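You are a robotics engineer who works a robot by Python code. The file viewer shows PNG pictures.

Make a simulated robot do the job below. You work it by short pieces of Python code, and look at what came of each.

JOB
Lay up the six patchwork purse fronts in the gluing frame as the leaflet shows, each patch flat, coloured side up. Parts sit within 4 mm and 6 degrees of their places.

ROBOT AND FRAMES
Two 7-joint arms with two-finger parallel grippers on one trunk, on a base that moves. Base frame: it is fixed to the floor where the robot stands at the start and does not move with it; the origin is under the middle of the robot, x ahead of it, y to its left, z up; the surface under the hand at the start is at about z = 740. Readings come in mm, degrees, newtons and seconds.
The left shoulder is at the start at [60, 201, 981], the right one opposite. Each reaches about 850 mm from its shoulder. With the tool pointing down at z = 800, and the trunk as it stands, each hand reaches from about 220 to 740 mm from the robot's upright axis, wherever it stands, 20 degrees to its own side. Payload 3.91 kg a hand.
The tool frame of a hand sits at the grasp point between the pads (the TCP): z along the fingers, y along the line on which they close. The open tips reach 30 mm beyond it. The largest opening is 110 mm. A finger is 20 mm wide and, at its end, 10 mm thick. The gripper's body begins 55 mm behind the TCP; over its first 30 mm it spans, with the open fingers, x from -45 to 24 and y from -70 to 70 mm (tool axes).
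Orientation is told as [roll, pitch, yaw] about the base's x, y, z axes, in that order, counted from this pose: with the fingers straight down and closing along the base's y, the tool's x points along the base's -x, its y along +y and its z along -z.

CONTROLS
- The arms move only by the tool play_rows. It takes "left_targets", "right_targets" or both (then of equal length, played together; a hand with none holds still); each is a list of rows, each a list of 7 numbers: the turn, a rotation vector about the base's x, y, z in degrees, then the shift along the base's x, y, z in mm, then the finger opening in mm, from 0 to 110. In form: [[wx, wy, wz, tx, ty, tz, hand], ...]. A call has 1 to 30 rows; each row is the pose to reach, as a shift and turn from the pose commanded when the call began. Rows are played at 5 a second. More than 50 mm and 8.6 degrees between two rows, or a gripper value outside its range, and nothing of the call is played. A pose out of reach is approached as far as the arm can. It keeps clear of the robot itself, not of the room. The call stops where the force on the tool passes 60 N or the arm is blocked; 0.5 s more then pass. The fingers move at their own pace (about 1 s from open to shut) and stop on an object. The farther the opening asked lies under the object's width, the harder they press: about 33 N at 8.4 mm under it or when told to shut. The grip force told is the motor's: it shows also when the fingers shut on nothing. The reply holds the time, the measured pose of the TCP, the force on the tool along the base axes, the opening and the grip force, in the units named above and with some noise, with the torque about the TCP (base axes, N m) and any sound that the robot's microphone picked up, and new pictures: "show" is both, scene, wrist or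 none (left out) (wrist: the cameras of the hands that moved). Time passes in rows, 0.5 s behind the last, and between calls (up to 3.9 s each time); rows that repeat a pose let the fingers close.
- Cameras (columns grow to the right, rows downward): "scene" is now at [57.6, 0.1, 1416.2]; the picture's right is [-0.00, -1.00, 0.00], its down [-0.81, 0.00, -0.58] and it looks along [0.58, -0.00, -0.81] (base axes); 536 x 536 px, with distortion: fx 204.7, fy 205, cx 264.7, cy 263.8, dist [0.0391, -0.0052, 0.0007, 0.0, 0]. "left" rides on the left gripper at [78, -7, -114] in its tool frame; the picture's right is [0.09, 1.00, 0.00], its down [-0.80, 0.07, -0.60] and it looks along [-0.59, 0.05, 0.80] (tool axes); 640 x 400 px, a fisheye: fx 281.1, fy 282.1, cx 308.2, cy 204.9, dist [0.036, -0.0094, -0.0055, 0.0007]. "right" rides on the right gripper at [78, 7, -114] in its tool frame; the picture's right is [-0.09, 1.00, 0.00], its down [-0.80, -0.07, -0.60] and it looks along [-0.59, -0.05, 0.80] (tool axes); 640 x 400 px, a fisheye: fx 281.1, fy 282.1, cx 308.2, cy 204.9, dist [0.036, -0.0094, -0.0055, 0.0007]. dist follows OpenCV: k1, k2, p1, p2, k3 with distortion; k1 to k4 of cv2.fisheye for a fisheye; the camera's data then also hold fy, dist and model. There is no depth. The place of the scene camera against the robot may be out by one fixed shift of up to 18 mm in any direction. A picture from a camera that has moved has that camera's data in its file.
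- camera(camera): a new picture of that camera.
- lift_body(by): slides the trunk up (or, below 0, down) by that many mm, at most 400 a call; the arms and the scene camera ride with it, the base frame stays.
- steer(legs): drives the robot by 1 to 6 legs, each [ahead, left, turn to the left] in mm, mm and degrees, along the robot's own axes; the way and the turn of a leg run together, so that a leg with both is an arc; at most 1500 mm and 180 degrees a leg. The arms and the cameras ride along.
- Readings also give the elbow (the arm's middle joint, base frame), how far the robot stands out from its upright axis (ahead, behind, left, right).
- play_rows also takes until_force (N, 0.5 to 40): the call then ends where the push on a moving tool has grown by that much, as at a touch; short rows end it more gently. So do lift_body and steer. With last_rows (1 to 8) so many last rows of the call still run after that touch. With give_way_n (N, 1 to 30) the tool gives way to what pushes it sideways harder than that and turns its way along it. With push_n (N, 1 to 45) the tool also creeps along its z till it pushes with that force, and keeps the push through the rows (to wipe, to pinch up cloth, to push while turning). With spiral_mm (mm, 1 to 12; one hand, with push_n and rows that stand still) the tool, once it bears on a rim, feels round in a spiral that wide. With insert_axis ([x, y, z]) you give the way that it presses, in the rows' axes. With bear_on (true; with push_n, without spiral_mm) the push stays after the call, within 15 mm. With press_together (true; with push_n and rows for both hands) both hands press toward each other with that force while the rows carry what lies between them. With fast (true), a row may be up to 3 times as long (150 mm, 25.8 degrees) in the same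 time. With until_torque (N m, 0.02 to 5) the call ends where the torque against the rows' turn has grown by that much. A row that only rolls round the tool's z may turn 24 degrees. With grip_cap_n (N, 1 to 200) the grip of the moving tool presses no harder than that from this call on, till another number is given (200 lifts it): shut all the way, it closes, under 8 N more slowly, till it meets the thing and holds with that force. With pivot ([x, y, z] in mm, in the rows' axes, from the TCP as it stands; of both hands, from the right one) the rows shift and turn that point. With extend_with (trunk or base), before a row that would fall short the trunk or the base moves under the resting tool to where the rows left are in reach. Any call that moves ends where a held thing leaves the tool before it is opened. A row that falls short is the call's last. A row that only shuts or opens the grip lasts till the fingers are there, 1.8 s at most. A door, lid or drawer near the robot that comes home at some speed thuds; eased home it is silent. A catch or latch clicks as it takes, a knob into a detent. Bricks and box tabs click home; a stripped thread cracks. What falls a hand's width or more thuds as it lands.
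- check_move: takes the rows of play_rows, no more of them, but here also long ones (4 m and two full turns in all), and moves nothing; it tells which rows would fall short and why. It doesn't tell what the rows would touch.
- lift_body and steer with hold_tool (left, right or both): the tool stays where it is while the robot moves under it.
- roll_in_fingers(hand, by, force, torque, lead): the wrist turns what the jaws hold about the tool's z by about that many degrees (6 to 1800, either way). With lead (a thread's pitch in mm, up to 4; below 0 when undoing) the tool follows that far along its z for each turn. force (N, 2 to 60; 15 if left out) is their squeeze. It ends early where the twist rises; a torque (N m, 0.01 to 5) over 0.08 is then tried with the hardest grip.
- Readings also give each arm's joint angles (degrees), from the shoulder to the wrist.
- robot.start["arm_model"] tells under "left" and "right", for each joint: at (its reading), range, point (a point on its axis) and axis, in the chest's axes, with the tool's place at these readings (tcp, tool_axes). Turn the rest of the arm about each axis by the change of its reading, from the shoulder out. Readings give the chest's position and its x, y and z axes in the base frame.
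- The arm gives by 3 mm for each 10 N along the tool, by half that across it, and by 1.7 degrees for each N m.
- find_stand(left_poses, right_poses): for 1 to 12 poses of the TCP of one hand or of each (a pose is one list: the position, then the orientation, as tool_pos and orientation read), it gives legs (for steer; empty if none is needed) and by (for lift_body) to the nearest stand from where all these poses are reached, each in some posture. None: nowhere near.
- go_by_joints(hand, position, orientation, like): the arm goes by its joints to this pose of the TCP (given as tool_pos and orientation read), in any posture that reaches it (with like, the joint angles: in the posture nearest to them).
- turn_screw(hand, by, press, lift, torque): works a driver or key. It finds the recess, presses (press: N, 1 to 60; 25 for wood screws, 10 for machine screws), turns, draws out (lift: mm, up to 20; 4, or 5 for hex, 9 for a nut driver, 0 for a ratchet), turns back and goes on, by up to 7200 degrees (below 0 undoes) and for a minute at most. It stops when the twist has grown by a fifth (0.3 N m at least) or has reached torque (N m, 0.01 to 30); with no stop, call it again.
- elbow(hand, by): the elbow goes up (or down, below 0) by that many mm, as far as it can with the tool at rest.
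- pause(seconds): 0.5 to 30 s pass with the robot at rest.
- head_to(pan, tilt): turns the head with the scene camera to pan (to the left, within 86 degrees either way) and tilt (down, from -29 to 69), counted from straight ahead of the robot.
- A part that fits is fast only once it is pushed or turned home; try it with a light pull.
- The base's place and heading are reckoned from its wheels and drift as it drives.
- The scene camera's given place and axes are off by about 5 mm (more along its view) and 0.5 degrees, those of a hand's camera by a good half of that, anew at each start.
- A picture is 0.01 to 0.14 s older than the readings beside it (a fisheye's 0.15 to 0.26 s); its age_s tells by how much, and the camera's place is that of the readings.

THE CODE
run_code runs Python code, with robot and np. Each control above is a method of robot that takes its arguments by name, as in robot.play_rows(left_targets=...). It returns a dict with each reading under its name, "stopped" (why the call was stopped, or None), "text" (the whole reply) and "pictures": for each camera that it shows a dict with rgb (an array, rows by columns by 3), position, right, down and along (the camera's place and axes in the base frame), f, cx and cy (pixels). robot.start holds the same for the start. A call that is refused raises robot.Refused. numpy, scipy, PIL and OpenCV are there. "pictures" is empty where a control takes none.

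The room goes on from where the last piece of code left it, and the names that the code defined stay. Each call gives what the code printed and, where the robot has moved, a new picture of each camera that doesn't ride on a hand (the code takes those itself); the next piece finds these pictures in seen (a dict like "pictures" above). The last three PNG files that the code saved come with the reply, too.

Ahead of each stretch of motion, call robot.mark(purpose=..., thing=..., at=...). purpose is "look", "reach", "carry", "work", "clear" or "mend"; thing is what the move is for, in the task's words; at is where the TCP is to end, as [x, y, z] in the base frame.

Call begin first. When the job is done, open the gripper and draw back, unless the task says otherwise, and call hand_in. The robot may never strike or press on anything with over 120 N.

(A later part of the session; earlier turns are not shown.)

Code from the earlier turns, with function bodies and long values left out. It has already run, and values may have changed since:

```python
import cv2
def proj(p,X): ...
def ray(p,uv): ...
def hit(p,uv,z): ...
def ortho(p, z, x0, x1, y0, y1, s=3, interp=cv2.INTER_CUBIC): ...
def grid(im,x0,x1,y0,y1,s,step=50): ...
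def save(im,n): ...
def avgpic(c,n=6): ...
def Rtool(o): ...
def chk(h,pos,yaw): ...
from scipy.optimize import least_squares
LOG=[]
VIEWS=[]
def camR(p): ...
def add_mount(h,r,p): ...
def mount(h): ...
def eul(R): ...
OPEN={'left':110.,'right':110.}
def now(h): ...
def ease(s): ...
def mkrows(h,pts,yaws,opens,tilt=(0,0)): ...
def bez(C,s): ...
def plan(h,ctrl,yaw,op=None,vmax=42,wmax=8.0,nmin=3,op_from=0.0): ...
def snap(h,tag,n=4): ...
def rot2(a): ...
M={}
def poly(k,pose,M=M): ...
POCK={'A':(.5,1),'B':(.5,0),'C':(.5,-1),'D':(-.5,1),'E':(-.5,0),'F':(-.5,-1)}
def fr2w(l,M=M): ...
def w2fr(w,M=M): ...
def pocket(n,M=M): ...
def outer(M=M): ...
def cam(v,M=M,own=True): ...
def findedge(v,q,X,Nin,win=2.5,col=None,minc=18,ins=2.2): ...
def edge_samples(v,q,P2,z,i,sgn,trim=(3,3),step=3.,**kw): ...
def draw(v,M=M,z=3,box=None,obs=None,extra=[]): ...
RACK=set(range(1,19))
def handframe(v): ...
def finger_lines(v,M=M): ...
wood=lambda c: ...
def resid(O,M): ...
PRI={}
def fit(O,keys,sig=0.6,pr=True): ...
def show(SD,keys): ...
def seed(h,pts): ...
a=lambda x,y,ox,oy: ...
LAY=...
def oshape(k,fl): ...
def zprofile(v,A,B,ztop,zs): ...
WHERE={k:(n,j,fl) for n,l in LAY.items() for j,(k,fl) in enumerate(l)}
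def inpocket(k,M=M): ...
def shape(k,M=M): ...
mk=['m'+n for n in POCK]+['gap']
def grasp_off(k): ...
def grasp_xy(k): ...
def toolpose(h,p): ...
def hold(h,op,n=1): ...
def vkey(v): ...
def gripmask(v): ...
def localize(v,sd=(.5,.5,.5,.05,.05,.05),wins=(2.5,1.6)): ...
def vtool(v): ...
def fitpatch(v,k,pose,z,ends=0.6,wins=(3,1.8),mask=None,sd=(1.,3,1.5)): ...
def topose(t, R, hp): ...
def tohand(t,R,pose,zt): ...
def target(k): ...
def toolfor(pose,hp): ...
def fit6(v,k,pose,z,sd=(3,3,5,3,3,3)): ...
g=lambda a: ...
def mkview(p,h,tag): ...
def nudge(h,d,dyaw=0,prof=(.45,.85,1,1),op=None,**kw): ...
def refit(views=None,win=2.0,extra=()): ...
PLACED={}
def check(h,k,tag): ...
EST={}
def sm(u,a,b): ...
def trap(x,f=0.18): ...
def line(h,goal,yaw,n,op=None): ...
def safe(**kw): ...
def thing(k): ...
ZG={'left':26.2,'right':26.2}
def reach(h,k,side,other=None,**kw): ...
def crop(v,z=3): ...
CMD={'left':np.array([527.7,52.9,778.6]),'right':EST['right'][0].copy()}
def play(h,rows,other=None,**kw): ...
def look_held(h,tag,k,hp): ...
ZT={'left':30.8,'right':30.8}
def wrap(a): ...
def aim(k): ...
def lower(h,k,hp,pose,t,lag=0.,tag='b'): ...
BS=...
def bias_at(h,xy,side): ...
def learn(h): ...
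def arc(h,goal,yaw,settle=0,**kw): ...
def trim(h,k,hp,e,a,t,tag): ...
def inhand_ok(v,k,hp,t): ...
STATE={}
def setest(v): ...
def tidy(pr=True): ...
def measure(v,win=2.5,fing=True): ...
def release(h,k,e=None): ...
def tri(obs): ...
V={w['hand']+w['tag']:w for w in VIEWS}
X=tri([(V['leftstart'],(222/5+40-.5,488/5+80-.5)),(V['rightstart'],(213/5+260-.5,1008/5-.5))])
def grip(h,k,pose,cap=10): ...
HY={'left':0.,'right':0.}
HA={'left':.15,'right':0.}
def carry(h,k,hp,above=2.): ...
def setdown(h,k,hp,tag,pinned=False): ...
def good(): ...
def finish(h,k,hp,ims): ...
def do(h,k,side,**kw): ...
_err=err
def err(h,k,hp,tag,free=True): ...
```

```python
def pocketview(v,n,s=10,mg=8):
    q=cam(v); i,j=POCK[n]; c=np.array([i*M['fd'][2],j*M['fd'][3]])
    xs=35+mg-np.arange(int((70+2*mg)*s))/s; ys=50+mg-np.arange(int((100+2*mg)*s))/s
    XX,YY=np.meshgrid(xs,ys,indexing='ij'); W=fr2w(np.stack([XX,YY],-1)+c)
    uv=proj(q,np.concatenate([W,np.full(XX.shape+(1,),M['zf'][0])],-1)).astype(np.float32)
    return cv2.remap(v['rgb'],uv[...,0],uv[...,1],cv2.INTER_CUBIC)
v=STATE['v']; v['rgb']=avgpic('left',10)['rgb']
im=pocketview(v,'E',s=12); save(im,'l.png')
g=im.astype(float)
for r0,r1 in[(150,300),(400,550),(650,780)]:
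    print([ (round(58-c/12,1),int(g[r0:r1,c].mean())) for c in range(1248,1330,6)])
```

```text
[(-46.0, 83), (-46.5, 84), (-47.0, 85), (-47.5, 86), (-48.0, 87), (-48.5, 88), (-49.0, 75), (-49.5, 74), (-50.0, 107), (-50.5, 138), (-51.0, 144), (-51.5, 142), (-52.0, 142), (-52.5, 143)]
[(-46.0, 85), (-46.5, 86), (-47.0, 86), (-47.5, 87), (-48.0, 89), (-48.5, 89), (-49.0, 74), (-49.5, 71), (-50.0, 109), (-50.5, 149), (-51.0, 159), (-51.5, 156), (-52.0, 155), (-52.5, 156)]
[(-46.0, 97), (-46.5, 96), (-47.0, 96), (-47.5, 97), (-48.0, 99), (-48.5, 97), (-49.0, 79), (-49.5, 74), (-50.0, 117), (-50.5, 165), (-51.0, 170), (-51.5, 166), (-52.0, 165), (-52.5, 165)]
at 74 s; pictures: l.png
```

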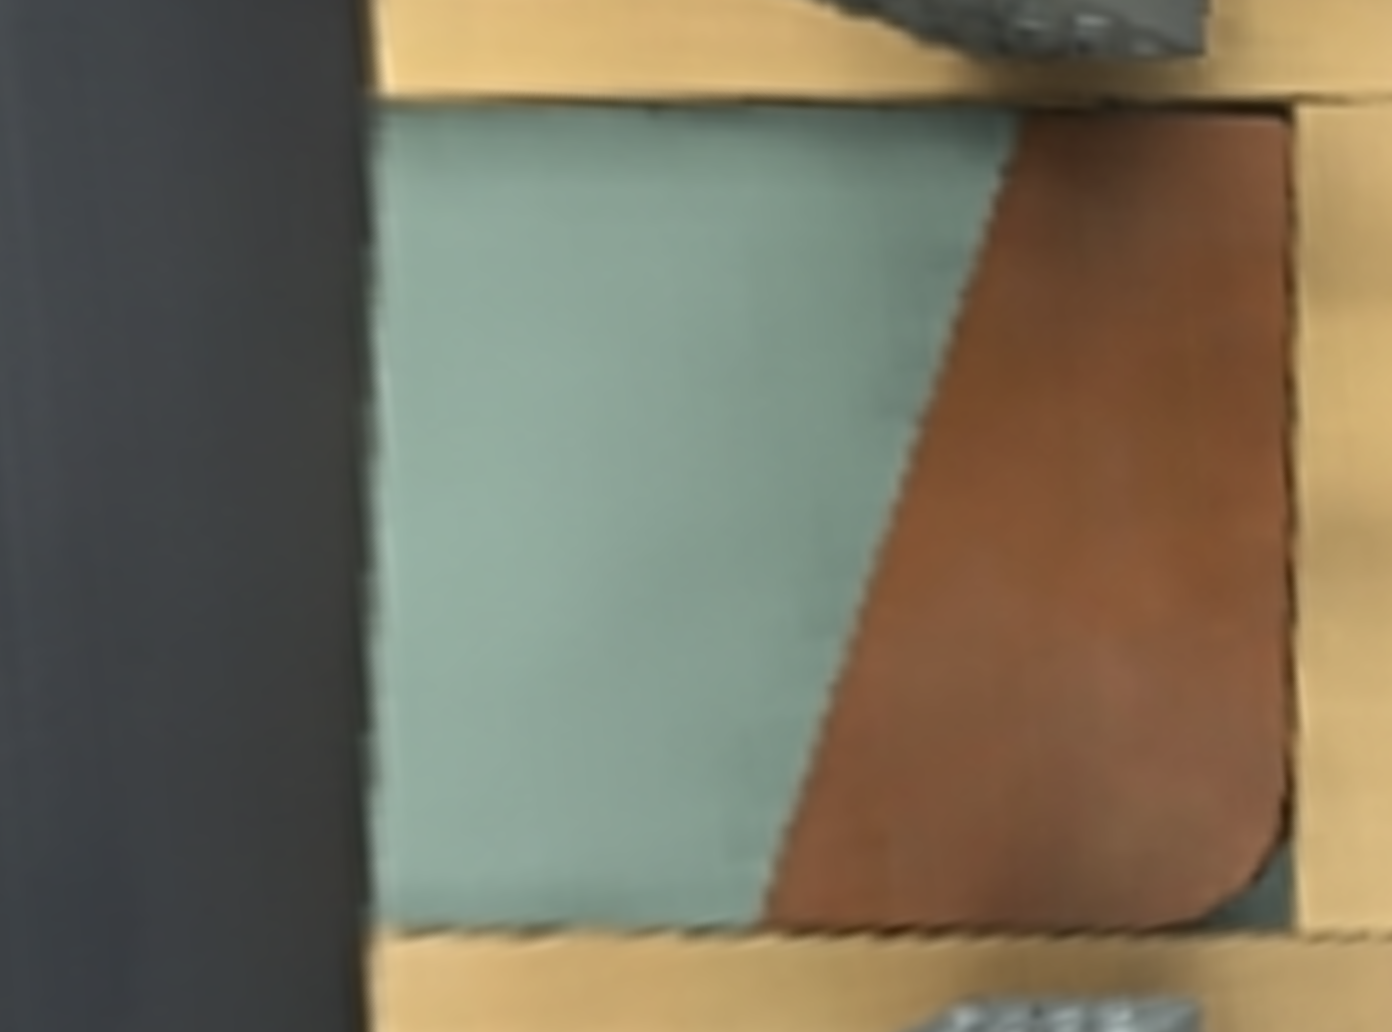

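```python
PLACED[13]=target(13)+np.r_[rot2(M['fr'][2])@[-.35,-.25],-.2]
O,SD=tidy(); show(SD,mk)
print(do('left',1,+1))
```

```text
n 7493 median |r| px 0.138
zp [754.45] +- [0.7]
zf [754.49] +- [0.69]
fr [387.25  50.72  -4.47] +- [0.28 0.29 0.06]
fd [ 70.   100.01  80.   112.   169.89 349.87] +- [0.04 0.04 0.03 0.03 0.14 0.24]
cleft [-0.35  0.35  3.71 -0.12  0.09 -0.07] +- [0.3  0.44 0.62 0.04 0.05 0.05]
fleft [-0.08  0.07 -0.03 -0.13 -0.39  0.83] +- [0.36 0.27 0.47 0.09 0.1  0.18]
cright [ 3.27 -0.15 -1.19 -0.28  0.2  -0.16] +- [0.52 0.6  0.79 0.1  0.09 0.07]
fright [ 0.38  0.09 -0.03  0.02 -2.32  0.99] +- [0.44 0.39 0.47 0.11 0.2  0.26]
gap [1.31] +- [0.11]
4 s
mA [ 12.06  30.2  -29.96 -11.78] +- [0.28 0.29 0.24 0.25]
mB [ 28.21   8.13 -28.41  -8.34] +- [0.3  0.36 0.42 0.43]
mC [  8.15  28.14  -7.81 -27.79] +- [0.34 0.39 0.24 0.25]
mD [ 29.55  11.58 -12.29 -30.32] +- [0.3  0.26 0.3  0.26]
mE [ 20.09  20.37 -26.2   -3.97] +- [0.17 0.19 0.19 0.22]
mF [ 25.85   3.68 -20.22 -20.15] +- [0.28 0.25 0.19 0.21]
gap [1.31] +- [0.11]
left 18 rows t 78.0 stop None read [631.2, 289.1, 779.8] [0.1, 0.0, 85.7] F [0.2, -0.7, -0.3] w 76.4 g 0.1 []
 loc g1 [-0.35  0.05 -1.29 -0.02  0.01 -0.05] +- [0.32 0.29 0.26] n 57 med 0.12
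  bias [-0.51 -0.2  -0.18]
 tool [629.93 289.28 778.8 ] [ 0.14  0.04 85.84] goal [629.7  288.41 780.15] patch [629.35 283.57  -4.2 ] model [629.33 283.5   -4.32] {0: (8, 0.01), 1: (19, 0.08), 2: (13, 0.01), 3: (22, 0.09)}
left 1 rows t 79.4 stop None read [629.3, 288.6, 780.0] [-0.2, -0.1, 85.8] F [-0.3, -1.5, 0.3] w 67.5 g 9.0 []
 loc c1 [ 0.9   0.24 -0.9   0.01 -0.04 -0.01] +- [0.76 0.38 0.72] n 14 med 0.08
  bias [-1.38 -1.06  0.45]
 gripped [629.06 288.41 779.42] [628.79 283.29  -4.07] {0: (8, -0.11), 1: (19, 0.07), 2: (13, -0.03), 3: (22, 0.14)} in hand [ -5.19  -0.06 -89.87  24.97]
left 30 rows t 85.5 stop None read [351.1, 83.0, 786.9] [-0.1, 0.1, -94.4] F [0.4, -0.5, -0.2] w 67.4 g 8.9 []
 loc a1 [-0.62  0.46  0.44 -0.03 -0.01  0.06] +- [0.16 0.2  0.18] n 309 med 0.09
  bias [-0.78 -1.24  0.95]
 tool [350.    83.68 787.05] [ -0.06   0.15 -94.39] 
 patch [ 350.31   88.88 -184.26] {0: (8, -0.16), 1: (19, 0.13), 2: (13, -0.1), 3: (22, 0.17)} free z [-0.06  0.01  0.11 -0.04] +- 0.26 tilt [ 1.4  -1.72] 
 target [350.1   88.68 175.53] in hand [ -5.14  -0.06 -89.87  24.97]
 ERR fwd,left [0.2  0.22] deg 0.22 room 1.0 tips over rail 1.76 dev [ 0.32  0.18 -0.24]
left 6 rows t 87.8 stop None read [350.8, 84.5, 784.6] [-0.1, 0.0, -94.5] F [-1.6, -0.3, 2.1] w 67.4 g 8.5 []
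 loc b1 [ 0.27  0.17 -1.13  0.05  0.04  0.09] +- [0.16 0.2  0.18] n 298 med 0.09
  bias [-1.   -0.8   1.71]
 tool [349.68  83.98 785.06] [ -0.07   0.1  -94.44] 
 patch [ 349.98   89.16 -184.29] {0: (8, -0.15), 1: (19, 0.13), 2: (13, -0.08), 3: (22, 0.19)} free z [-0.06  0.01  0.08 -0.02] +- 0.26 tilt [ 1.54 -1.8 ] 
 target [350.1   88.68 175.53] in hand [ -5.15  -0.07 -89.85  24.97]
 ERR fwd,left [-0.16  0.47] deg 0.18 room 1.0 tips over rail -0.23 dev [-0.11  0.5   0.67]
left 1 rows t 88.3 stop None read [350.2, 86.1, 785.2] [0.0, 0.0, -94.5] F [-0.7, 0.0, 2.3] w 76.2 g 0.0 []
 loc e1 [-0.83 -0.97  0.12 -0.02  0.02 -0.04] +- [0.12 0.15 0.15] n 302 med 0.1
 placed 1 off (fwd,left) [-0.5  -0.38] deg -0.19 {0: (8, -0.07), 1: (19, 0.1), 2: (13, -0.03), 3: (22, 0.15)} dz,tilt [-0.19  1.1  -0.98] +- [0.27 0.44 0.82]
  bias [-1.36  0.08  1.97]
True
at 88 s; pictures: scene, k1.png
```

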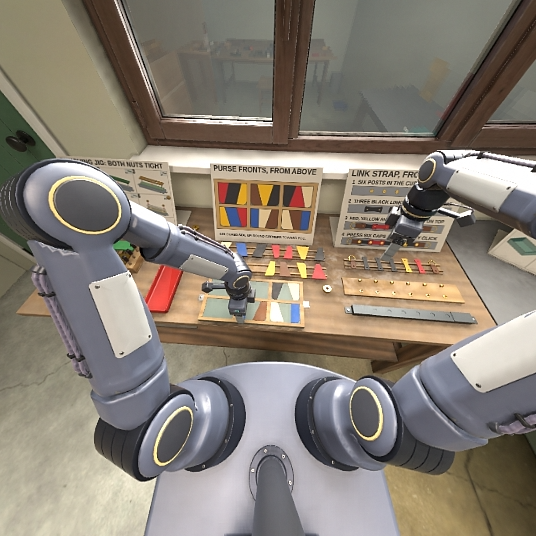

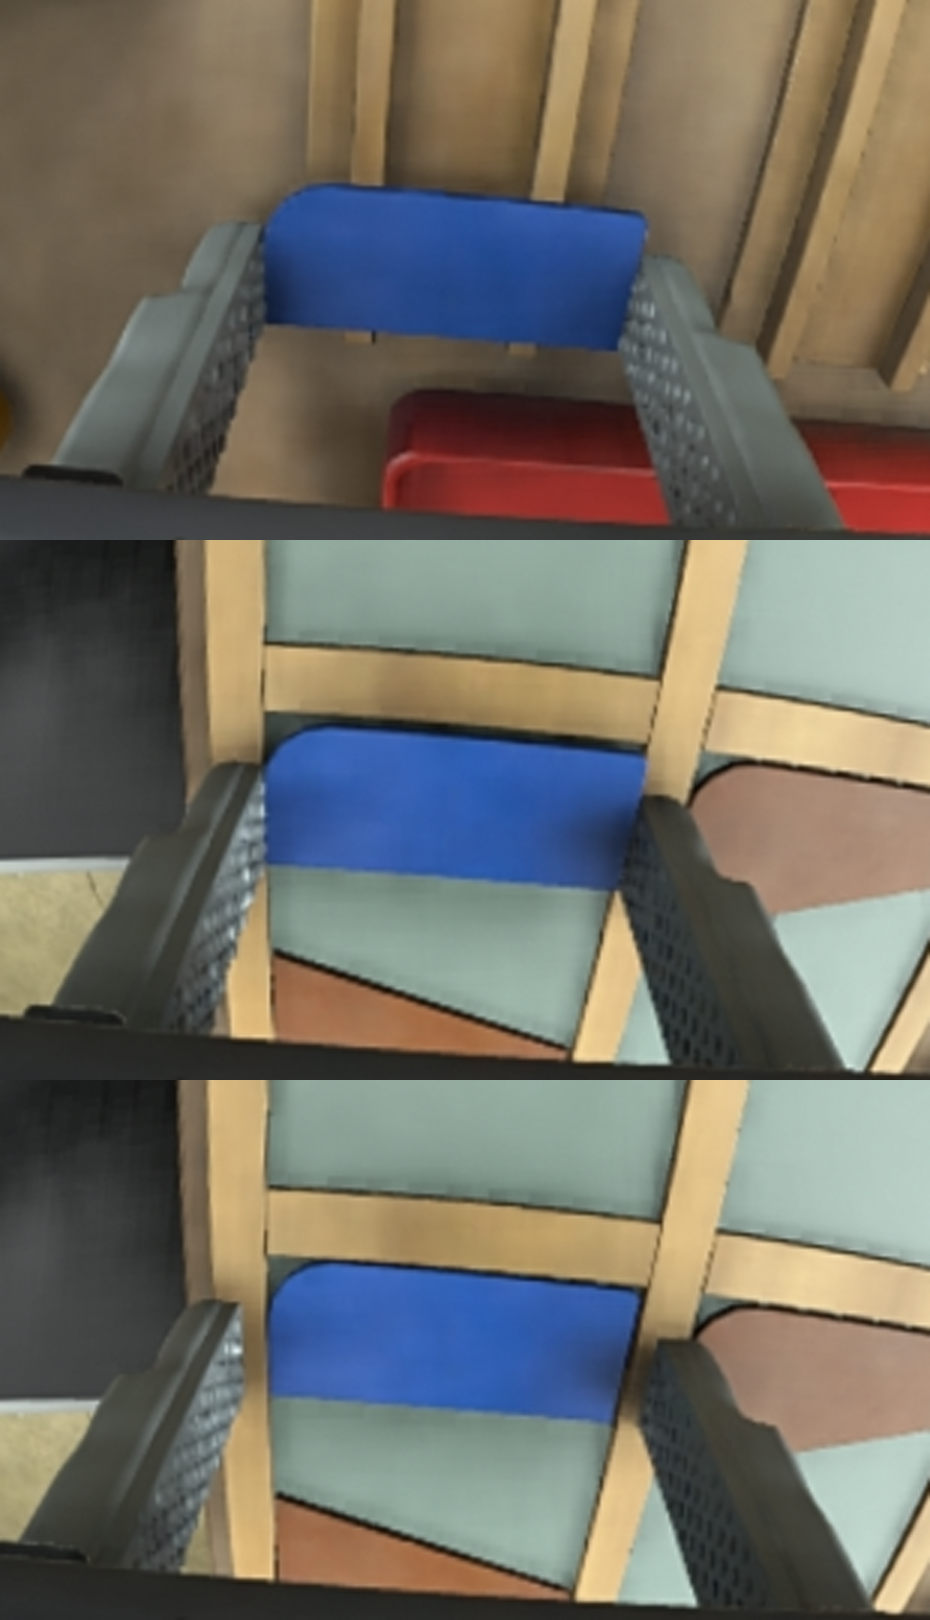

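```python
def pc(n): i,j=POCK[n]; return np.array([i*M['fd'][2],j*M['fd'][3]])
def free_edge(v,k,side=None):
    """offset (left +) of a laid patch's inner edge from the leaflet's line, at the far and near end"""
    n,j,fl=WHERE[k]; i=side if side is not None else (1 if j==0 else 3); q=cam(v); S=inpocket(k); P2=fr2w(S+pc(n)); z=M['zf'][0]
    old=v.get('mask'); v['mask']=gripmask(dict(v,mg=1.5,held=v.get('held') if v['tag'][0]!='e' else None))
    e=edge_samples(v,q,P2,z,i,1,trim=(3,3),step=2.,win=3.,minc=20); v['mask']=old
    if e is None or len(e[0])<12: return None
    l=w2fr(hit(q,e[0],z)[:,:2])-pc(n); A,B=S[i],S[(i+1)%4]; d=l[:,1]-(A[1]+(l[:,0]-A[0])*(B[1]-A[1])/(B[0]-A[0]))
    d=d+M['b'+v['hand']][0]/np.median(e[1])*(1 if i==1 else -1)
    s=least_squares(lambda x:x[0]+x[1]*l[:,0]/34-d,[0,0],loss='soft_l1',f_scale=.1).x
    facing=(w2fr(q['position'][:2])[1]-pc(n)[1]-l[:,1].mean())*(1 if i==3 else -1)>0
    return np.round([s[0]+s[1],s[0]-s[1]],2),len(d),round(float(np.median(e[1])),2),'facing' if facing else 'away'
tidy(False)
V={w['hand']+w['tag']:w for w in VIEWS}; ve=STATE['v']
order=[12,14,10,11,2,13,1]
for k in order:
    print(k,'placed',(PLACED[k][:2]-target(k)[:2])@rot2(M['fr'][2]))
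    for w in [V['lefta%d'%kk] for kk in order[order.index(k)+1:]]+[ve]:
        f=free_edge(w,k)
        if f: print('    ',w['tag'],f)
```

```text
n 7875 median |r| px 0.135
12 placed [-0.64 -0.94]
     a10 (array([-0.91, -0.68]), 33, 1.85, 'facing')
     a1 (array([-0.61, -0.35]), 18, 1.23, 'away')
     e1 (array([-0.57, -0.48]), 16, 1.22, 'away')
14 placed [-0.01  0.1 ]
     a10 (array([-0.49,  0.24]), 19, 1.39, 'away')
     a11 (array([-0.67, -0.08]), 33, 1.74, 'away')
     a2 (array([-0.4 , -0.03]), 33, 1.96, 'away')
     a13 (array([-0.02,  0.47]), 33, 1.86, 'facing')
10 placed [-0.01 -0.39]
     a11 (array([ 0.26, -0.03]), 33, 1.93, 'away')
     a2 (array([ 0.26, -0.11]), 33, 1.8, 'away')
     a13 (array([ 0.23, -0.07]), 33, 2.01, 'facing')
11 placed [0.2  0.69]
     a2 (array([0.79, 0.78]), 31, 1.57, 'facing')
2 placed [0.2  0.25]
13 placed [-0.35 -0.25]
     a1 (array([-0.41, -0.4 ]), 25, 1.19, 'facing')
     e1 (array([-0.45, -0.5 ]), 21, 1.19, 'facing')
1 placed [-0.5  -0.38]
     e1 (array([-0.55, -0.35]), 31, 1.46, 'away')
at 88 s; pictures: none, as the robot has not moved
```

```python
FREE={(12,1):np.array([-.7,-.5]),(14,1):np.array([-.4,.1]),(10,1):np.array([.25,-.07]),(11,3):np.array([.78,.78]),(2,3):np.array([.35,.15]),(13,3):np.array([-.43,-.45]),(1,1):np.array([-.55,-.35])}
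def aim(k):
    tg=target(k); n,j,_=WHERE[k]; g=M['gap'][0]; L=[e[0] for e in LAY[n]]; one=np.ones(2)
    hi=one if j==0 else (g+FREE[L[j-1],1] if (L[j-1],1) in FREE else None)
    lo=-one if j==2 else (-g+FREE[L[j+1],3] if (L[j+1],3) in FREE else None)
    room=1.
    if lo is not None and hi is not None: s=((lo+hi)/2).mean(); room=min((hi-s).min(),(s-lo).min())
    elif j!=1: s=0.
    else: s=0. if (lo is None and hi is None) else (min(0,hi.mean()-g)*.6 if lo is None else max(0,lo.mean()+g)*.6)
    tg[:2]+=rot2(M['fr'][2])@[0,s]; return tg,room
def release(h,k):
    robot.mark(purpose='clear',thing=thing(k),at=[round(float(x),1) for x in EST[h][0]])
    r=play(h,hold(h,76)); v=check(h,k,f'e{k}'); setest(v); n,j,_=WHERE[k]
    for i in ([1],[1,3],[3])[j]:
        f=free_edge(v,k,i); print(' inner edge',i,f)
        FREE[k,i]=f[0] if f else np.ones(2)*((PLACED[k][:2]-target(k)[:2])@rot2(M['fr'][2]))[1]
    EV[k]=v; return v
EV={1:ve}
print(aim(3),target(3))
print(do('left',3,-1)); save(pocketview(STATE['v'],'E',s=8),'p.png')
```

```text
(array([347.6 ,  55.92,  -4.48]), np.float64(1.2043989225403928)) [347.63  56.37  -4.48]
left 15 rows t 91.6 stop None read [620.8, 186.7, 779.4] [-0.1, 0.1, -94.5] F [-0.4, -0.2, -0.3] w 76.4 g 0.1 []
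 loc g3 [ 0.18 -0.4  -0.02  0.   -0.    0.02] +- [0.23 0.25 0.26] n 166 med 0.09
  bias [-1.55 -0.57  1.17]
 tool [620.73 185.41 780.12] [ -0.03   0.14 -94.42] goal [621.74 185.02 780.09] patch [621.35 179.52  -4.2 ] model [621.34 179.55  -4.2 ] {0: (21, 0.05), 1: (23, 0.03), 2: (10, 0.1), 3: (22, 0.04)}
left 1 rows t 92.8 stop None read [620.8, 185.2, 780.2] [0.1, 0.2, -94.4] F [0.9, 0.4, -0.6] w 67.6 g 8.6 []
 loc c3 [ 0.81 -1.67  0.85 -0.06  0.05  0.12] +- [0.43 0.36 0.57] n 115 med 0.11
  bias [-0.52 -1.15  2.95]
 gripped [621.76 184.83 781.9 ] [621.38 177.94  -4.23] {0: (21, 0.59), 1: (23, 0.35), 2: (10, 0.42), 3: (22, 0.17)} in hand [ 6.98  0.08 90.17 27.5 ]
left 18 rows t 96.5 stop None read [348.0, 63.5, 787.6] [0.1, 0.2, -94.4] F [-0.3, 0.5, -0.3] w 67.5 g 8.8 []
 loc a3 [-1.47 -1.02 -0.19 -0.01  0.06 -0.03] +- [0.15 0.19 0.17] n 346 med 0.1
  bias [-0.93 -0.25  1.52]
 tool [348.16  63.99 787.69] [  0.13   0.2  -94.4 ] 
 patch [347.82  57.18  -4.27] {0: (20, 0.61), 1: (23, 0.45), 2: (10, 0.32), 3: (22, 0.22)} free z [ 0.19  1.23  2.19 -0.07] +- 0.22 tilt [-0.98 -0.35] 
 target [347.63  56.37  -4.48] in hand [ 6.9   0.12 90.13 27.5 ]
 ERR fwd,left [0.13 1.27] deg 0.21 room 1.2 tips over rail 2.45 dev [0.   1.1  0.45]
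SHIFTED IN HAND
False
at 97 s; pictures: scene, k3.png, p.png
```

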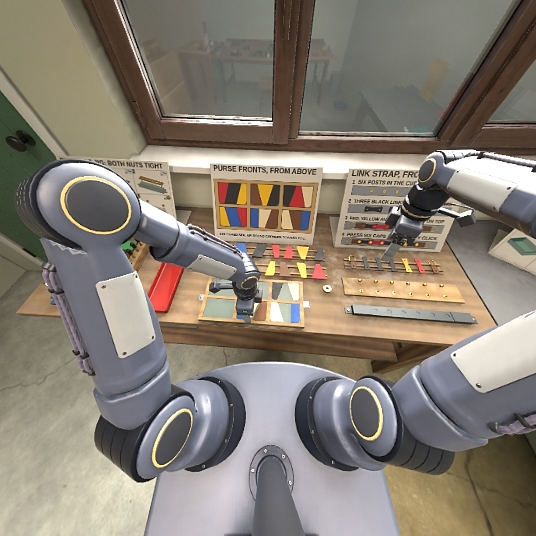

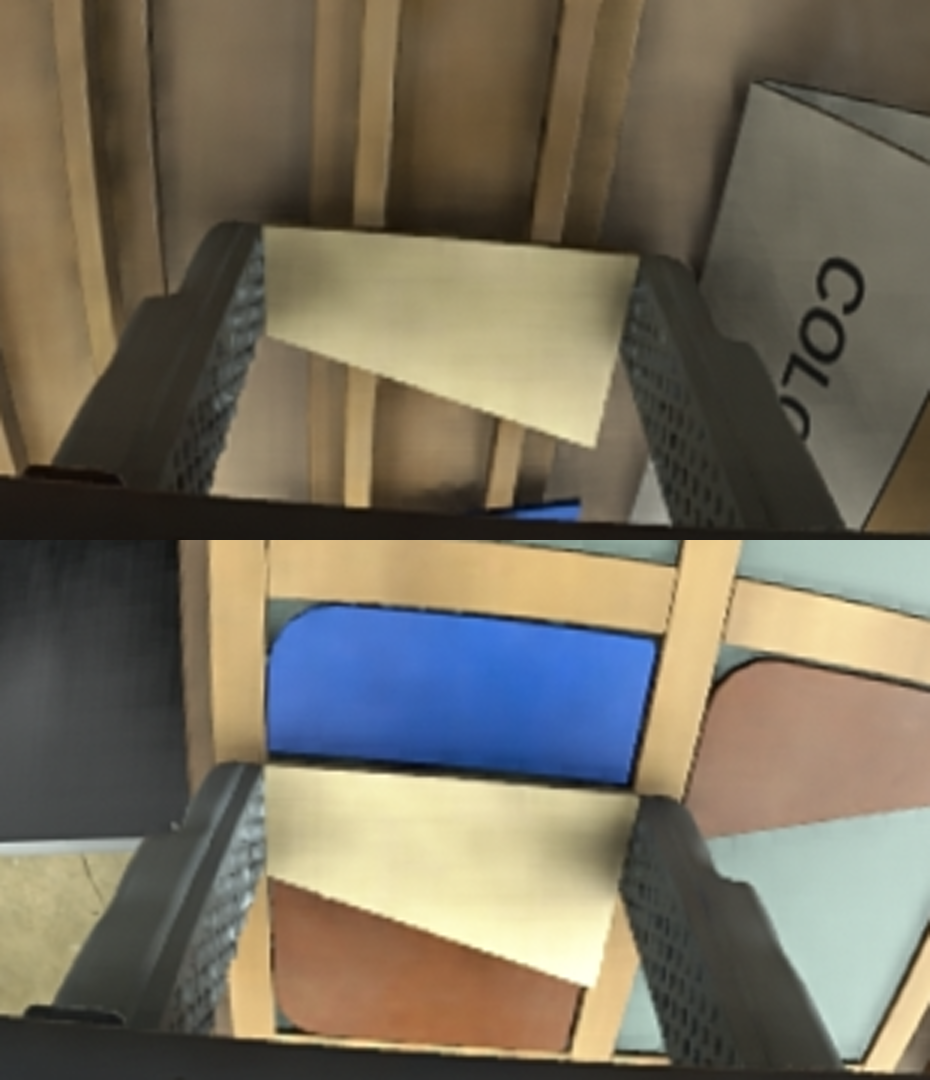

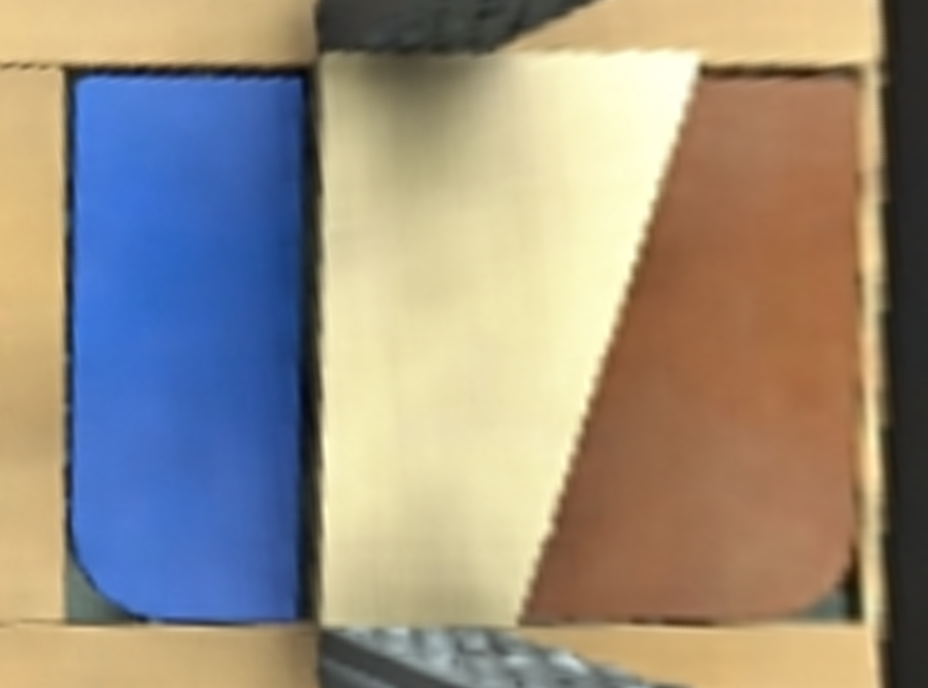

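```python
BS['left']=[b for b in BS['left'] if b[1][2]<2.5]
PRESS=1.3
def setdown(h,k,hp,tag,pinned=False):
    e,a,t,dev=STATE['e'],STATE['a'],STATE['t'],np.clip(STATE['dev'],-1,1); w=-a if abs(a)>.35 else 0.
    d=-(rot2(M['fr'][2])@e)+(.5 if pinned else .35)*dev[:2]; dz=M['zf'][0]+ZT[h]-PRESS-t[2]+.35*dev[2]
    zs=[2.2,2.2,2.2,1.1,0,0,0] if pinned else [min(0,dz+2.7),min(0,dz+2.3),dz+1.5,dz+.5,dz,dz]
    play(h,[[0,0,float(w),float(d[0]),float(d[1]),float(z),OPEN[h]] for z in zs])
    return err(h,k,hp,tag,free=False)
def grip(h,k,pose,cap=10):
    t,y=EST[h]; g=pose[:2]+rot2(pose[2])@[0,grasp_off(k)]; d=np.r_[g-t[:2],0.]
    if np.linalg.norm(d[:2])<1.8: rows=hold(h,60)
    else: rows=[[0,0,0,*map(float,d),OPEN[h]],[0,0,0,*map(float,d),60.]]
    r=play(h,rows,grip_cap_n=cap); RACK.discard(k)
    if not 66<r[h+'_grip_width']<69: raise RuntimeError('grip width')
    v=snap(h,f'c{k}'); VIEWS.pop(); v['rack']=set(RACK); localize(v,sd=(.7,.7,.7,.07,.07,.07)); t,R=vtool(v)
    sz=max(.2,v['sd'][2])*(1 if len(v['O'])>8 else 3)
    p2,info=fitpatch(v,k,pose,M['zp'][0]); f=fit6(v,k,p2,M['zp'][0],sd=(3,3,5,.01,.01,3))[0]
    za=t[2]-M['zp'][0]; zb=za-f[2]; zc=CMD[h][2]+bias_at(h,t,int(np.sign(y)))[2]-M['zp'][0]
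    w=np.array([1/sz**2,1/SZB[h]**2,1/(.6 if len(BS[h])>2 else 1.5)**2]); zt=w@[za,zb,zc]/w.sum()
    p2,info=fitpatch(v,k,p2,t[2]-zt); hp=tohand(t,R,p2,zt); setest(v); STATE['sure']=sz<.3
    print(' gripped',t,info,'depth by fix/size/command',np.round([za,zb,zc],2),'in hand',hp)
    return v,hp
SZB={'left':.45,'right':.7}
def localize(v,sd=(.5,.5,.5,.05,.05,.05),wins=(2.5,1.6)):
    k=vkey(v); M[k]=np.zeros(6); PRI[k]=(np.zeros(6),np.array(sd)); v['mg']=2.0; v['sd']=np.array(sd); v['O']=[]
    for win in wins:
        O=measure(v,win,fing=False)
        if not O: print(' loc: nothing seen'); return
        SD=fit(O,[k],pr=False)
    v['O']=O; v['sd']=SD[k]; r=np.concatenate(resid(O,M))
    print(' loc',v['tag'],M[k],'+-',SD[k][:3],'n',len(r),'med',np.median(np.abs(r)).round(2))
def do(h,k,side,**kw):
    ims=[]
    try:
        v,pose=reach(h,k,side,**kw); v,hp=grip(h,k,pose); ims.append(crop(v))
        if STATE['sure']: learn(h)
        hp=carry(h,k,hp); v,t,pose,e,a=err(h,k,hp,'a')
        if not inhand_ok(v,k,hp,t): ims.append(crop(v)); print('SHIFTED IN HAND'); return False
        return finish(h,k,hp,ims)
    finally:
        if ims: save(np.vstack(ims[-2:]),f'k{k}.png')
hp=STATE['hp'].copy(); hp[3]=25.45; hp[0]=5.8; VIEWS.pop(); BS['left'].pop()
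v,t,pose,e,a=err('left',3,hp,'a')
ims=[]; print(finish('left',3,hp,ims)); save(np.vstack(ims),'k3.png'); save(pocketview(STATE['v'],'E',s=8),'p.png')
```

```text
loc a3 [-1.47 -1.02 -0.19 -0.01  0.06 -0.03] +- [0.15 0.19 0.17] n 346 med 0.1
  bias [-0.93 -0.25  1.52]
 tool [348.16  63.98 787.68] [  0.13   0.2  -94.4 ] 
 patch [347.85  58.28  -4.3 ] {0: (20, 0.05), 1: (23, 0.12), 2: (10, -0.1), 3: (22, 0.1)} free z [ 0.1   0.09  0.17 -0.05] +- 0.21 tilt [-0.82 -0.24] 
 target [347.63  56.37  -4.48] in hand [ 5.8   0.07 90.09 25.45]
 ERR fwd,left [0.07 2.37] deg 0.18 room 1.2 tips over rail 2.45 dev [0.   1.1  0.45]
left 6 rows t 97.8 stop None read [348.1, 61.7, 785.0] [0.0, 0.1, -94.4] F [0.6, 1.0, 2.9] w 67.5 g 9.1 []
 loc b3 [ 0.02  0.35 -0.7   0.   -0.02 -0.06] +- [0.15 0.18 0.17] n 341 med 0.1
  bias [-1.14 -0.9   2.42]
 tool [347.69  61.32 785.  ] [  0.06   0.18 -94.4 ] 
 patch [347.33  55.61  -4.26] {0: (21, 0.01), 1: (23, 0.11), 2: (10, -0.09), 3: (22, 0.09)} free z [ 0.07  0.09  0.18 -0.01] +- 0.21 tilt [-0.78 -0.25] 
 target [347.63  56.37  -4.48] in hand [ 5.81  0.05 90.14 25.45]
 ERR fwd,left [-0.24 -0.34] deg 0.22 room 1.2 tips over rail -0.24 dev [-0.21  0.02  1.17]
left 1 rows t 98.4 stop None read [347.7, 61.3, 785.0] [0.0, 0.2, -94.4] F [-1.7, 1.0, 1.8] w 76.1 g 0.1 []
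 loc e3 [-0.32  0.39 -0.33  0.01 -0.   -0.05] +- [0.11 0.13 0.14] n 346 med 0.11
 placed 3 off (fwd,left) [-0.59 -1.03] deg 0.36 {0: (21, -0.05), 1: (23, 0.09), 2: (10, -0.06), 3: (22, 0.04)} dz,tilt [ 0.38 -0.13  1.52] +- [0.26 0.3  0.49]
  bias [-1.89 -1.28  2.73]
 inner edge 1 (array([-0.85, -1.63]), 33, 1.39, 'away')
 inner edge 3 (array([-0.71, -1.26]), 31, 1.67, 'facing')
True
at 98 s; pictures: scene, k3.png, p.png
```

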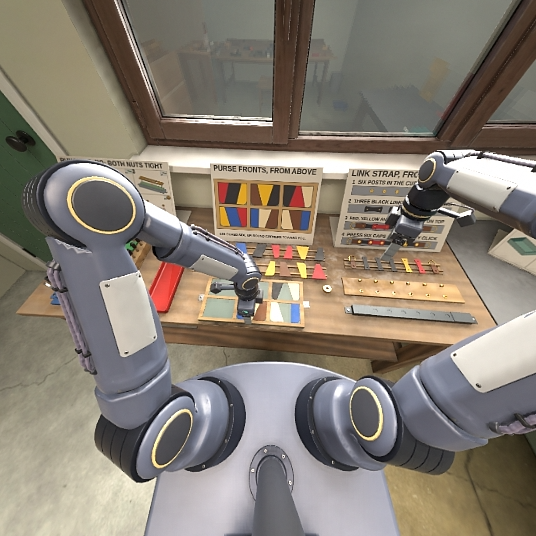

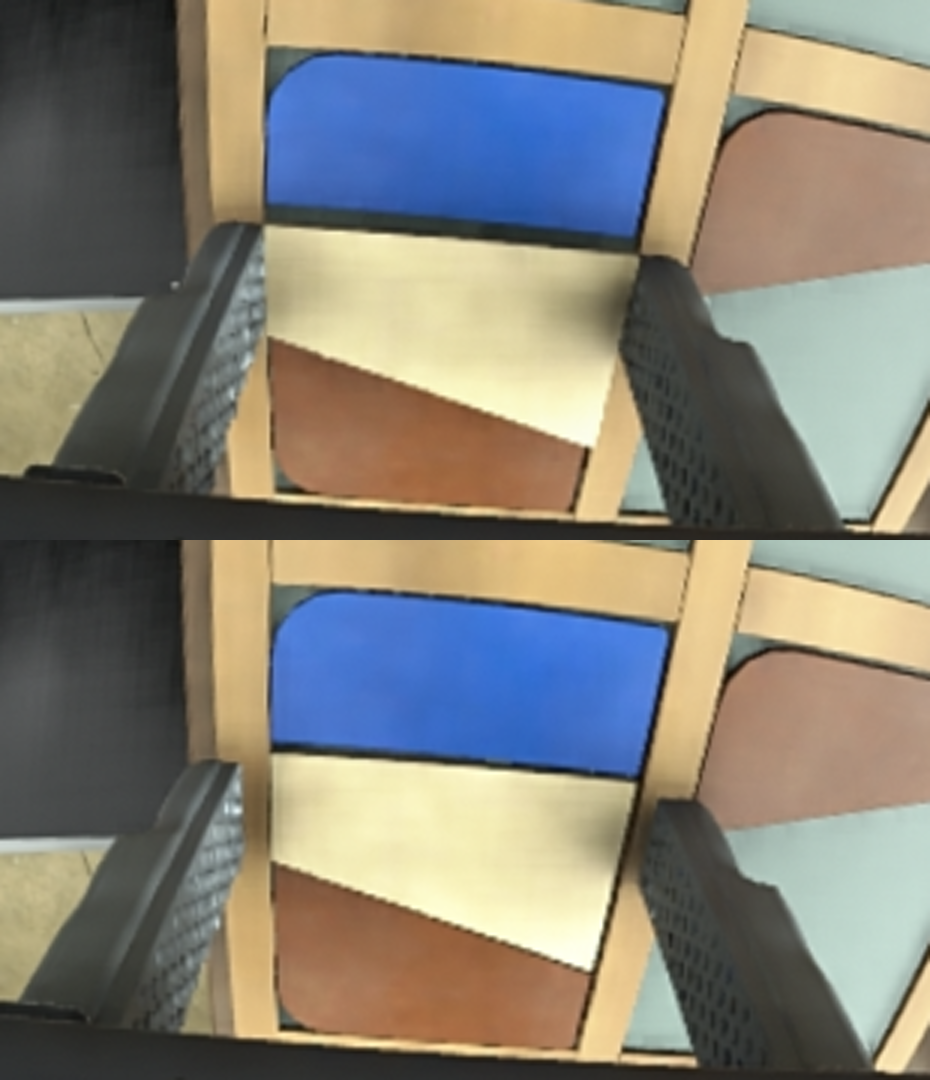

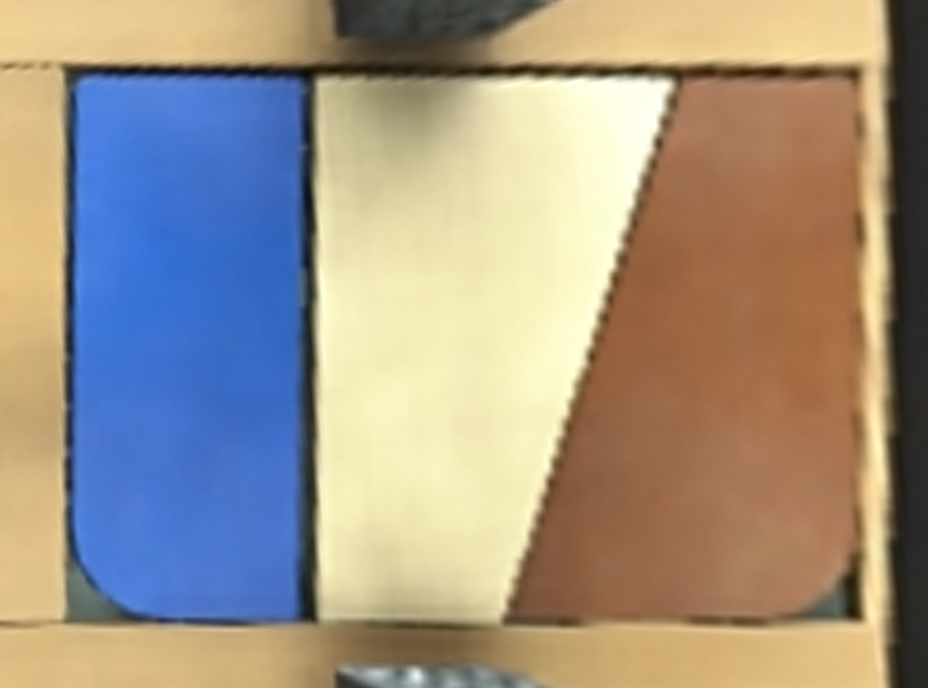

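```python
_aim=aim
def aim(k):
    tg,room=_aim(k); tg[:2]+=rot2(M['fr'][2])@[.15,0]; return tg,room
tidy(False)
print(do('left',4,-1)); save(pocketview(STATE['v'],'D',s=8),'p.png')
```

```text
n 8419 median |r| px 0.132
left 14 rows t 101.4 stop None read [615.1, 105.2, 780.2] [-0.1, 0.2, -94.4] F [0.0, 0.4, -0.4] w 76.4 g 0.0 []
 loc g4 [ 1.26 -0.05  1.89  0.04  0.03  0.08] +- [0.21 0.26 0.21] n 202 med 0.11
  bias [-1.2  -1.24  2.45]
 tool [615.26 105.96 781.41] [ -0.04   0.25 -94.38] goal [615.67 106.14 780.11] patch [615.61 106.09  -4.42] model [615.67 106.12  -4.4 ] {0: (19, -0.03), 1: (23, 0.1), 2: (19, 0.0), 3: (23, 0.06)}
left 1 rows t 102.7 stop None read [616.2, 105.7, 779.0] [-0.3, 0.3, -94.4] F [-0.5, -0.7, 2.5] w 67.6 g 8.9 []
 loc c4 [-0.6  -0.38 -0.02  0.03 -0.02  0.03] +- [0.37 0.32 0.42] n 144 med 0.11
  bias [-0.32 -0.96  1.26]
 gripped [616.13 106.24 780.21] {0: (19, 0.0), 1: (23, 0.14), 2: (19, 0.0), 3: (23, 0.07)} depth by fix/size/command [25.8  25.52 25.7 ] in hand [ 0.12  0.02 90.06 25.68]
left 17 rows t 106.3 stop None read [355.4, 165.5, 786.7] [-0.3, 0.3, -94.4] F [-0.2, -0.8, -0.2] w 67.6 g 9.2 []
 loc a4 [-0.79 -1.26  0.63 -0.02  0.05  0.04] +- [0.21 0.22 0.22] n 165 med 0.1
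  bias [-1.28 -0.44  1.49]
 tool [356.02 165.87 787.56] [ -0.25   0.29 -94.36] 
 patch [355.89 165.9   -4.27] {0: (19, 0.05), 1: (23, 0.12), 2: (19, 0.01), 3: (23, 0.07)} free z [-0.02  0.13  0.23 -0.08] +- 0.17 tilt [-0.63  0.29] 
 target [356.21 165.19  -4.49] in hand [ 0.11 -0.02 90.09 25.68]
 ERR fwd,left [-0.53  0.68] deg 0.22 room 1.0 tips over rail 2.31 dev [-0.36  0.57  0.31]
left 6 rows t 107.6 stop None read [354.5, 166.1, 785.3] [0.0, 0.3, -94.3] F [0.1, 1.7, 4.1] w 67.6 g 8.6 []
 loc b4 [ 0.66 -0.31 -0.3   0.01  0.03  0.08] +- [0.2  0.21 0.22] n 163 med 0.08
  bias [-1.94 -0.66  2.57]
 tool [355.71 165.12 785.13] [ -0.06   0.31 -94.31] 
 patch [355.71 165.16  -4.29] {0: (19, 0.07), 1: (23, 0.12), 2: (19, 0.0), 3: (23, 0.06)} free z [ 0.03  0.12  0.2  -0.15] +- 0.16 tilt [-0.56  0.11] 
 target [356.21 165.19  -4.49] in hand [ 0.1   0.03 90.02 25.68]
 ERR fwd,left [-0.65 -0.07] deg 0.19 room 1.0 tips over rail -0.11 dev [-0.79 -0.02  1.2 ]
left 1 rows t 109.2 stop None read [354.2, 165.7, 785.8] [-0.1, 0.3, -94.3] F [0.0, -0.2, -0.2] w 76.2 g 0.0 []
 loc e4 [-0.36 -0.03 -0.29  0.02  0.03 -0.  ] +- [0.14 0.14 0.17] n 169 med 0.1
 placed 4 off (fwd,left) [-0.41 -0.42] deg 0.24 {0: (19, -0.11), 1: (23, 0.03), 2: (19, -0.14), 3: (23, 0.01)} dz,tilt [-0.49 -0.48 -0.01] +- [0.22 0.31 0.47]
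  bias [-2.27 -1.13  2.98]
 inner edge 1 (array([-0.32, -0.43]), 33, 1.38, 'away')
 inner edge 3 (array([-0.12, -0.43]), 33, 1.74, 'facing')
True
at 109 s; pictures: scene, k4.png, p.png
```

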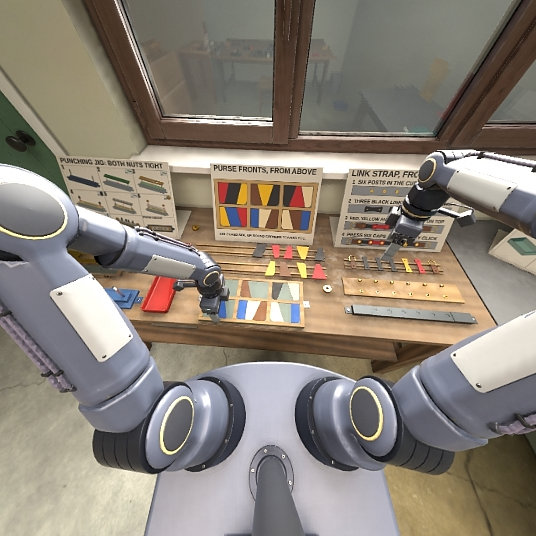

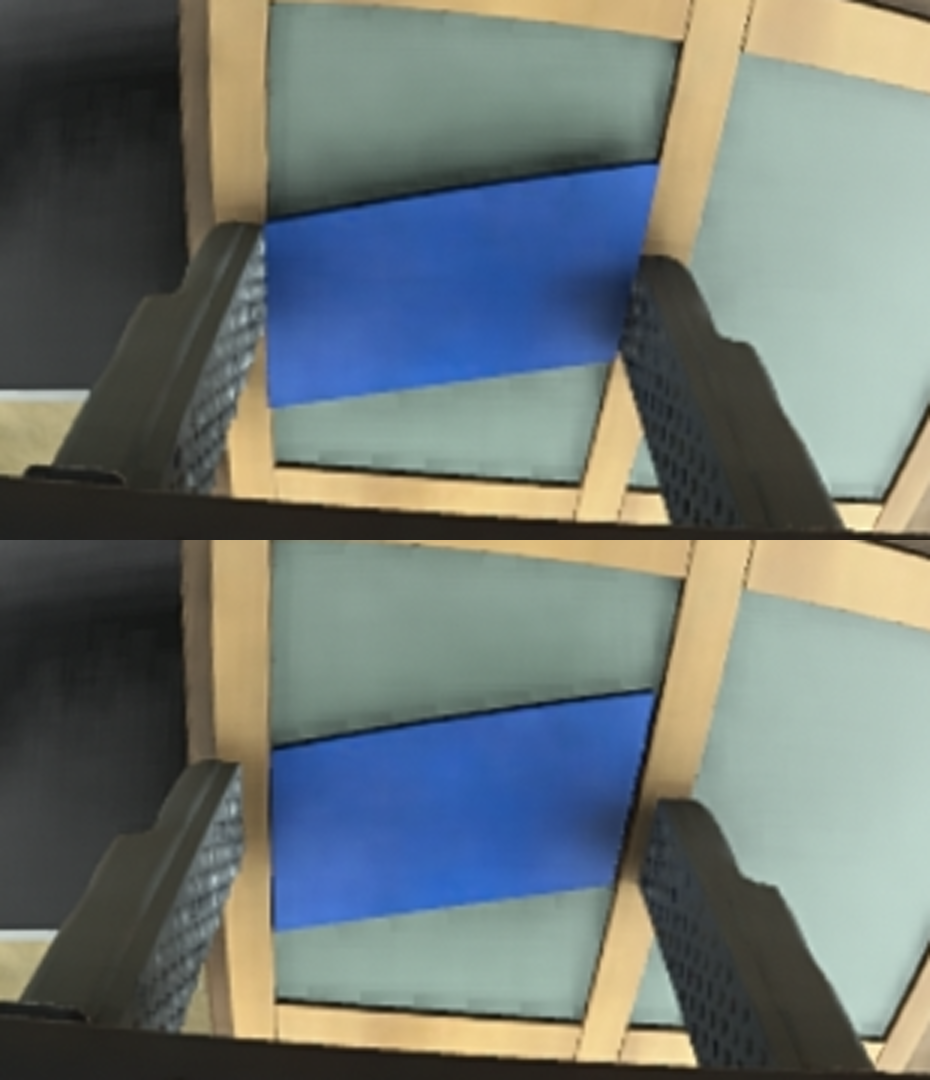

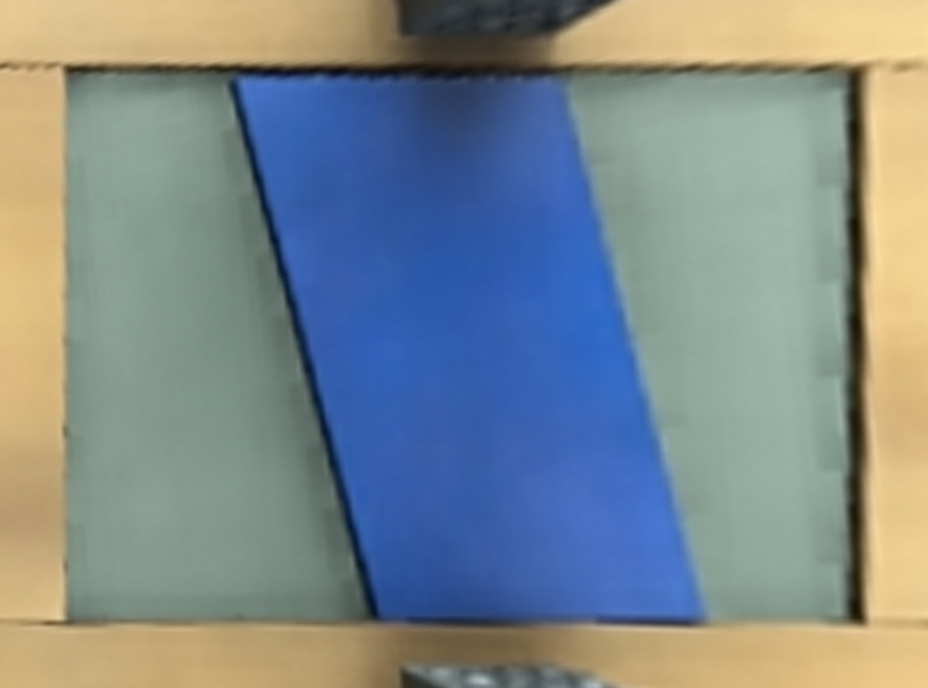

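```python
FF={'left':np.array([.2,0]),'right':np.array([.1,0])}
def setdown(h,k,hp,tag,pinned=False):
    e,a,t,dev=STATE['e'],STATE['a'],STATE['t'],np.clip(STATE['dev'],-1,1); w=-a if abs(a)>.35 else 0.
    d=-(rot2(M['fr'][2])@e)+(.5*dev[:2] if pinned else .3*dev[:2]+FF[h]); dz=M['zf'][0]+ZT[h]-PRESS-t[2]+.35*dev[2]
    zs=[2.2,2.2,2.2,1.1,0,0,0] if pinned else [min(0,dz+2.7),min(0,dz+2.3),dz+1.5,dz+.5,dz,dz]
    play(h,[[0,0,float(w),float(d[0]),float(d[1]),float(z),OPEN[h]] for z in zs])
    return err(h,k,hp,tag,free=False)
tidy(False)
print(do('left',5,-1)); save(pocketview(STATE['v'],'A',s=8),'p.png')
```

```text
n 8808 median |r| px 0.13
left 15 rows t 112.5 stop None read [610.8, 32.3, 779.8] [0.2, -0.1, -94.7] F [-0.2, 0.0, 0.1] w 76.2 g 0.0 []
 loc g5 [-0.35 -1.33 -0.54  0.02 -0.07 -0.1 ] +- [0.2  0.24 0.21] n 207 med 0.15
  bias [-1.26 -0.81  0.87]
 tool [609.12  31.37 779.76] [  0.15  -0.02 -94.71] goal [609.67  31.08 780.07] patch [609.66  31.17  -4.25] model [609.67  31.06  -4.51] {0: (17, 0.07), 1: (23, -0.0), 2: (16, 0.05), 3: (20, -0.01)}
left 1 rows t 113.9 stop None read [610.2, 31.5, 779.2] [-0.2, 0.1, -94.8] F [0.0, 0.2, 1.0] w 67.3 g 8.5 []
 loc c5 [ 0.07  0.01 -0.79  0.01 -0.01 -0.02] +- [0.27 0.24 0.32] n 156 med 0.12
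  bias [-0.79 -0.79  1.49]
 gripped [609.59  31.4  780.38] {0: (14, 0.06), 1: (23, 0.06), 2: (18, 0.09), 3: (22, 0.04)} depth by fix/size/command [26.02 25.38 25.7 ] in hand [ 0.91 -0.03 90.5  25.79]
left 15 rows t 117.0 stop None read [436.6, 161.7, 787.6] [-0.1, 0.1, -94.8] F [-0.7, -0.4, 0.1] w 67.3 g 8.3 []
 loc a5 [-0.17 -1.08 -1.56 -0.02 -0.05 -0.  ] +- [0.26 0.23 0.21] n 130 med 0.13
  bias [-0.97 -0.3   1.35]
 tool [436.33 160.9  787.31] [ -0.12   0.05 -94.75] 
 patch [436.16 160.06  -4.29] {0: (14, 0.03), 1: (23, 0.11), 2: (17, 0.06), 3: (23, 0.08)} free z [-0.04  0.21  0.34  0.31] +- 0.18 tilt [-0.19  0.28] 
 target [436.02 159.42  -4.5 ] in hand [ 0.88 -0.05 90.46 25.79]
 ERR fwd,left [-0.06  0.64] deg 0.22 room 1.0 tips over rail 2.12 dev [0.09 0.58 0.12]
left 6 rows t 118.3 stop None read [436.3, 159.9, 784.1] [0.0, 0.1, -94.7] F [0.7, 0.6, 1.7] w 67.3 g 8.1 []
 loc b5 [-0.34 -0.51 -0.4  -0.02  0.01  0.02] +- [0.26 0.24 0.21] n 118 med 0.12
  bias [-1.85 -0.56  2.33]
 tool [435.68 160.17 784.92] [  0.06   0.11 -94.71] 
 patch [435.62 159.34  -4.31] {0: (16, 0.08), 1: (23, 0.08), 2: (18, 0.11), 3: (23, 0.05)} free z [-0.02  0.23  0.39  0.25] +- 0.16 tilt [-0.06  0.11] 
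 target [436.02 159.42  -4.5 ] in hand [ 0.89 -0.02 90.4  25.79]
 ERR fwd,left [-0.54 -0.11] deg 0.19 room 1.0 tips over rail -0.28 dev [-0.85 -0.01  1.03]
left 1 rows t 119.0 stop None read [435.3, 160.8, 785.6] [0.0, 0.1, -94.7] F [-2.7, 0.6, 6.2] w 76.0 g 0.2 []
 loc e5 [-0.67 -0.2  -0.42 -0.    0.01 -0.01] +- [0.16 0.14 0.17] n 124 med 0.14
 placed 5 off (fwd,left) [-1.14 -0.29] deg 0.73 {0: (17, 0.13), 1: (23, 0.2), 2: (19, 0.16), 3: (23, 0.09)} dz,tilt [1.76 0.62 2.72] +- [0.37 0.44 0.44]
  bias [-3.03 -0.72  2.36]
 inner edge 1 (array([ 0.07, -1.81]), 33, 1.39, 'away')
 inner edge 3 (array([-0.02, -1.05]), 33, 1.76, 'facing')
True
at 119 s; pictures: scene, k5.png, p.png
```

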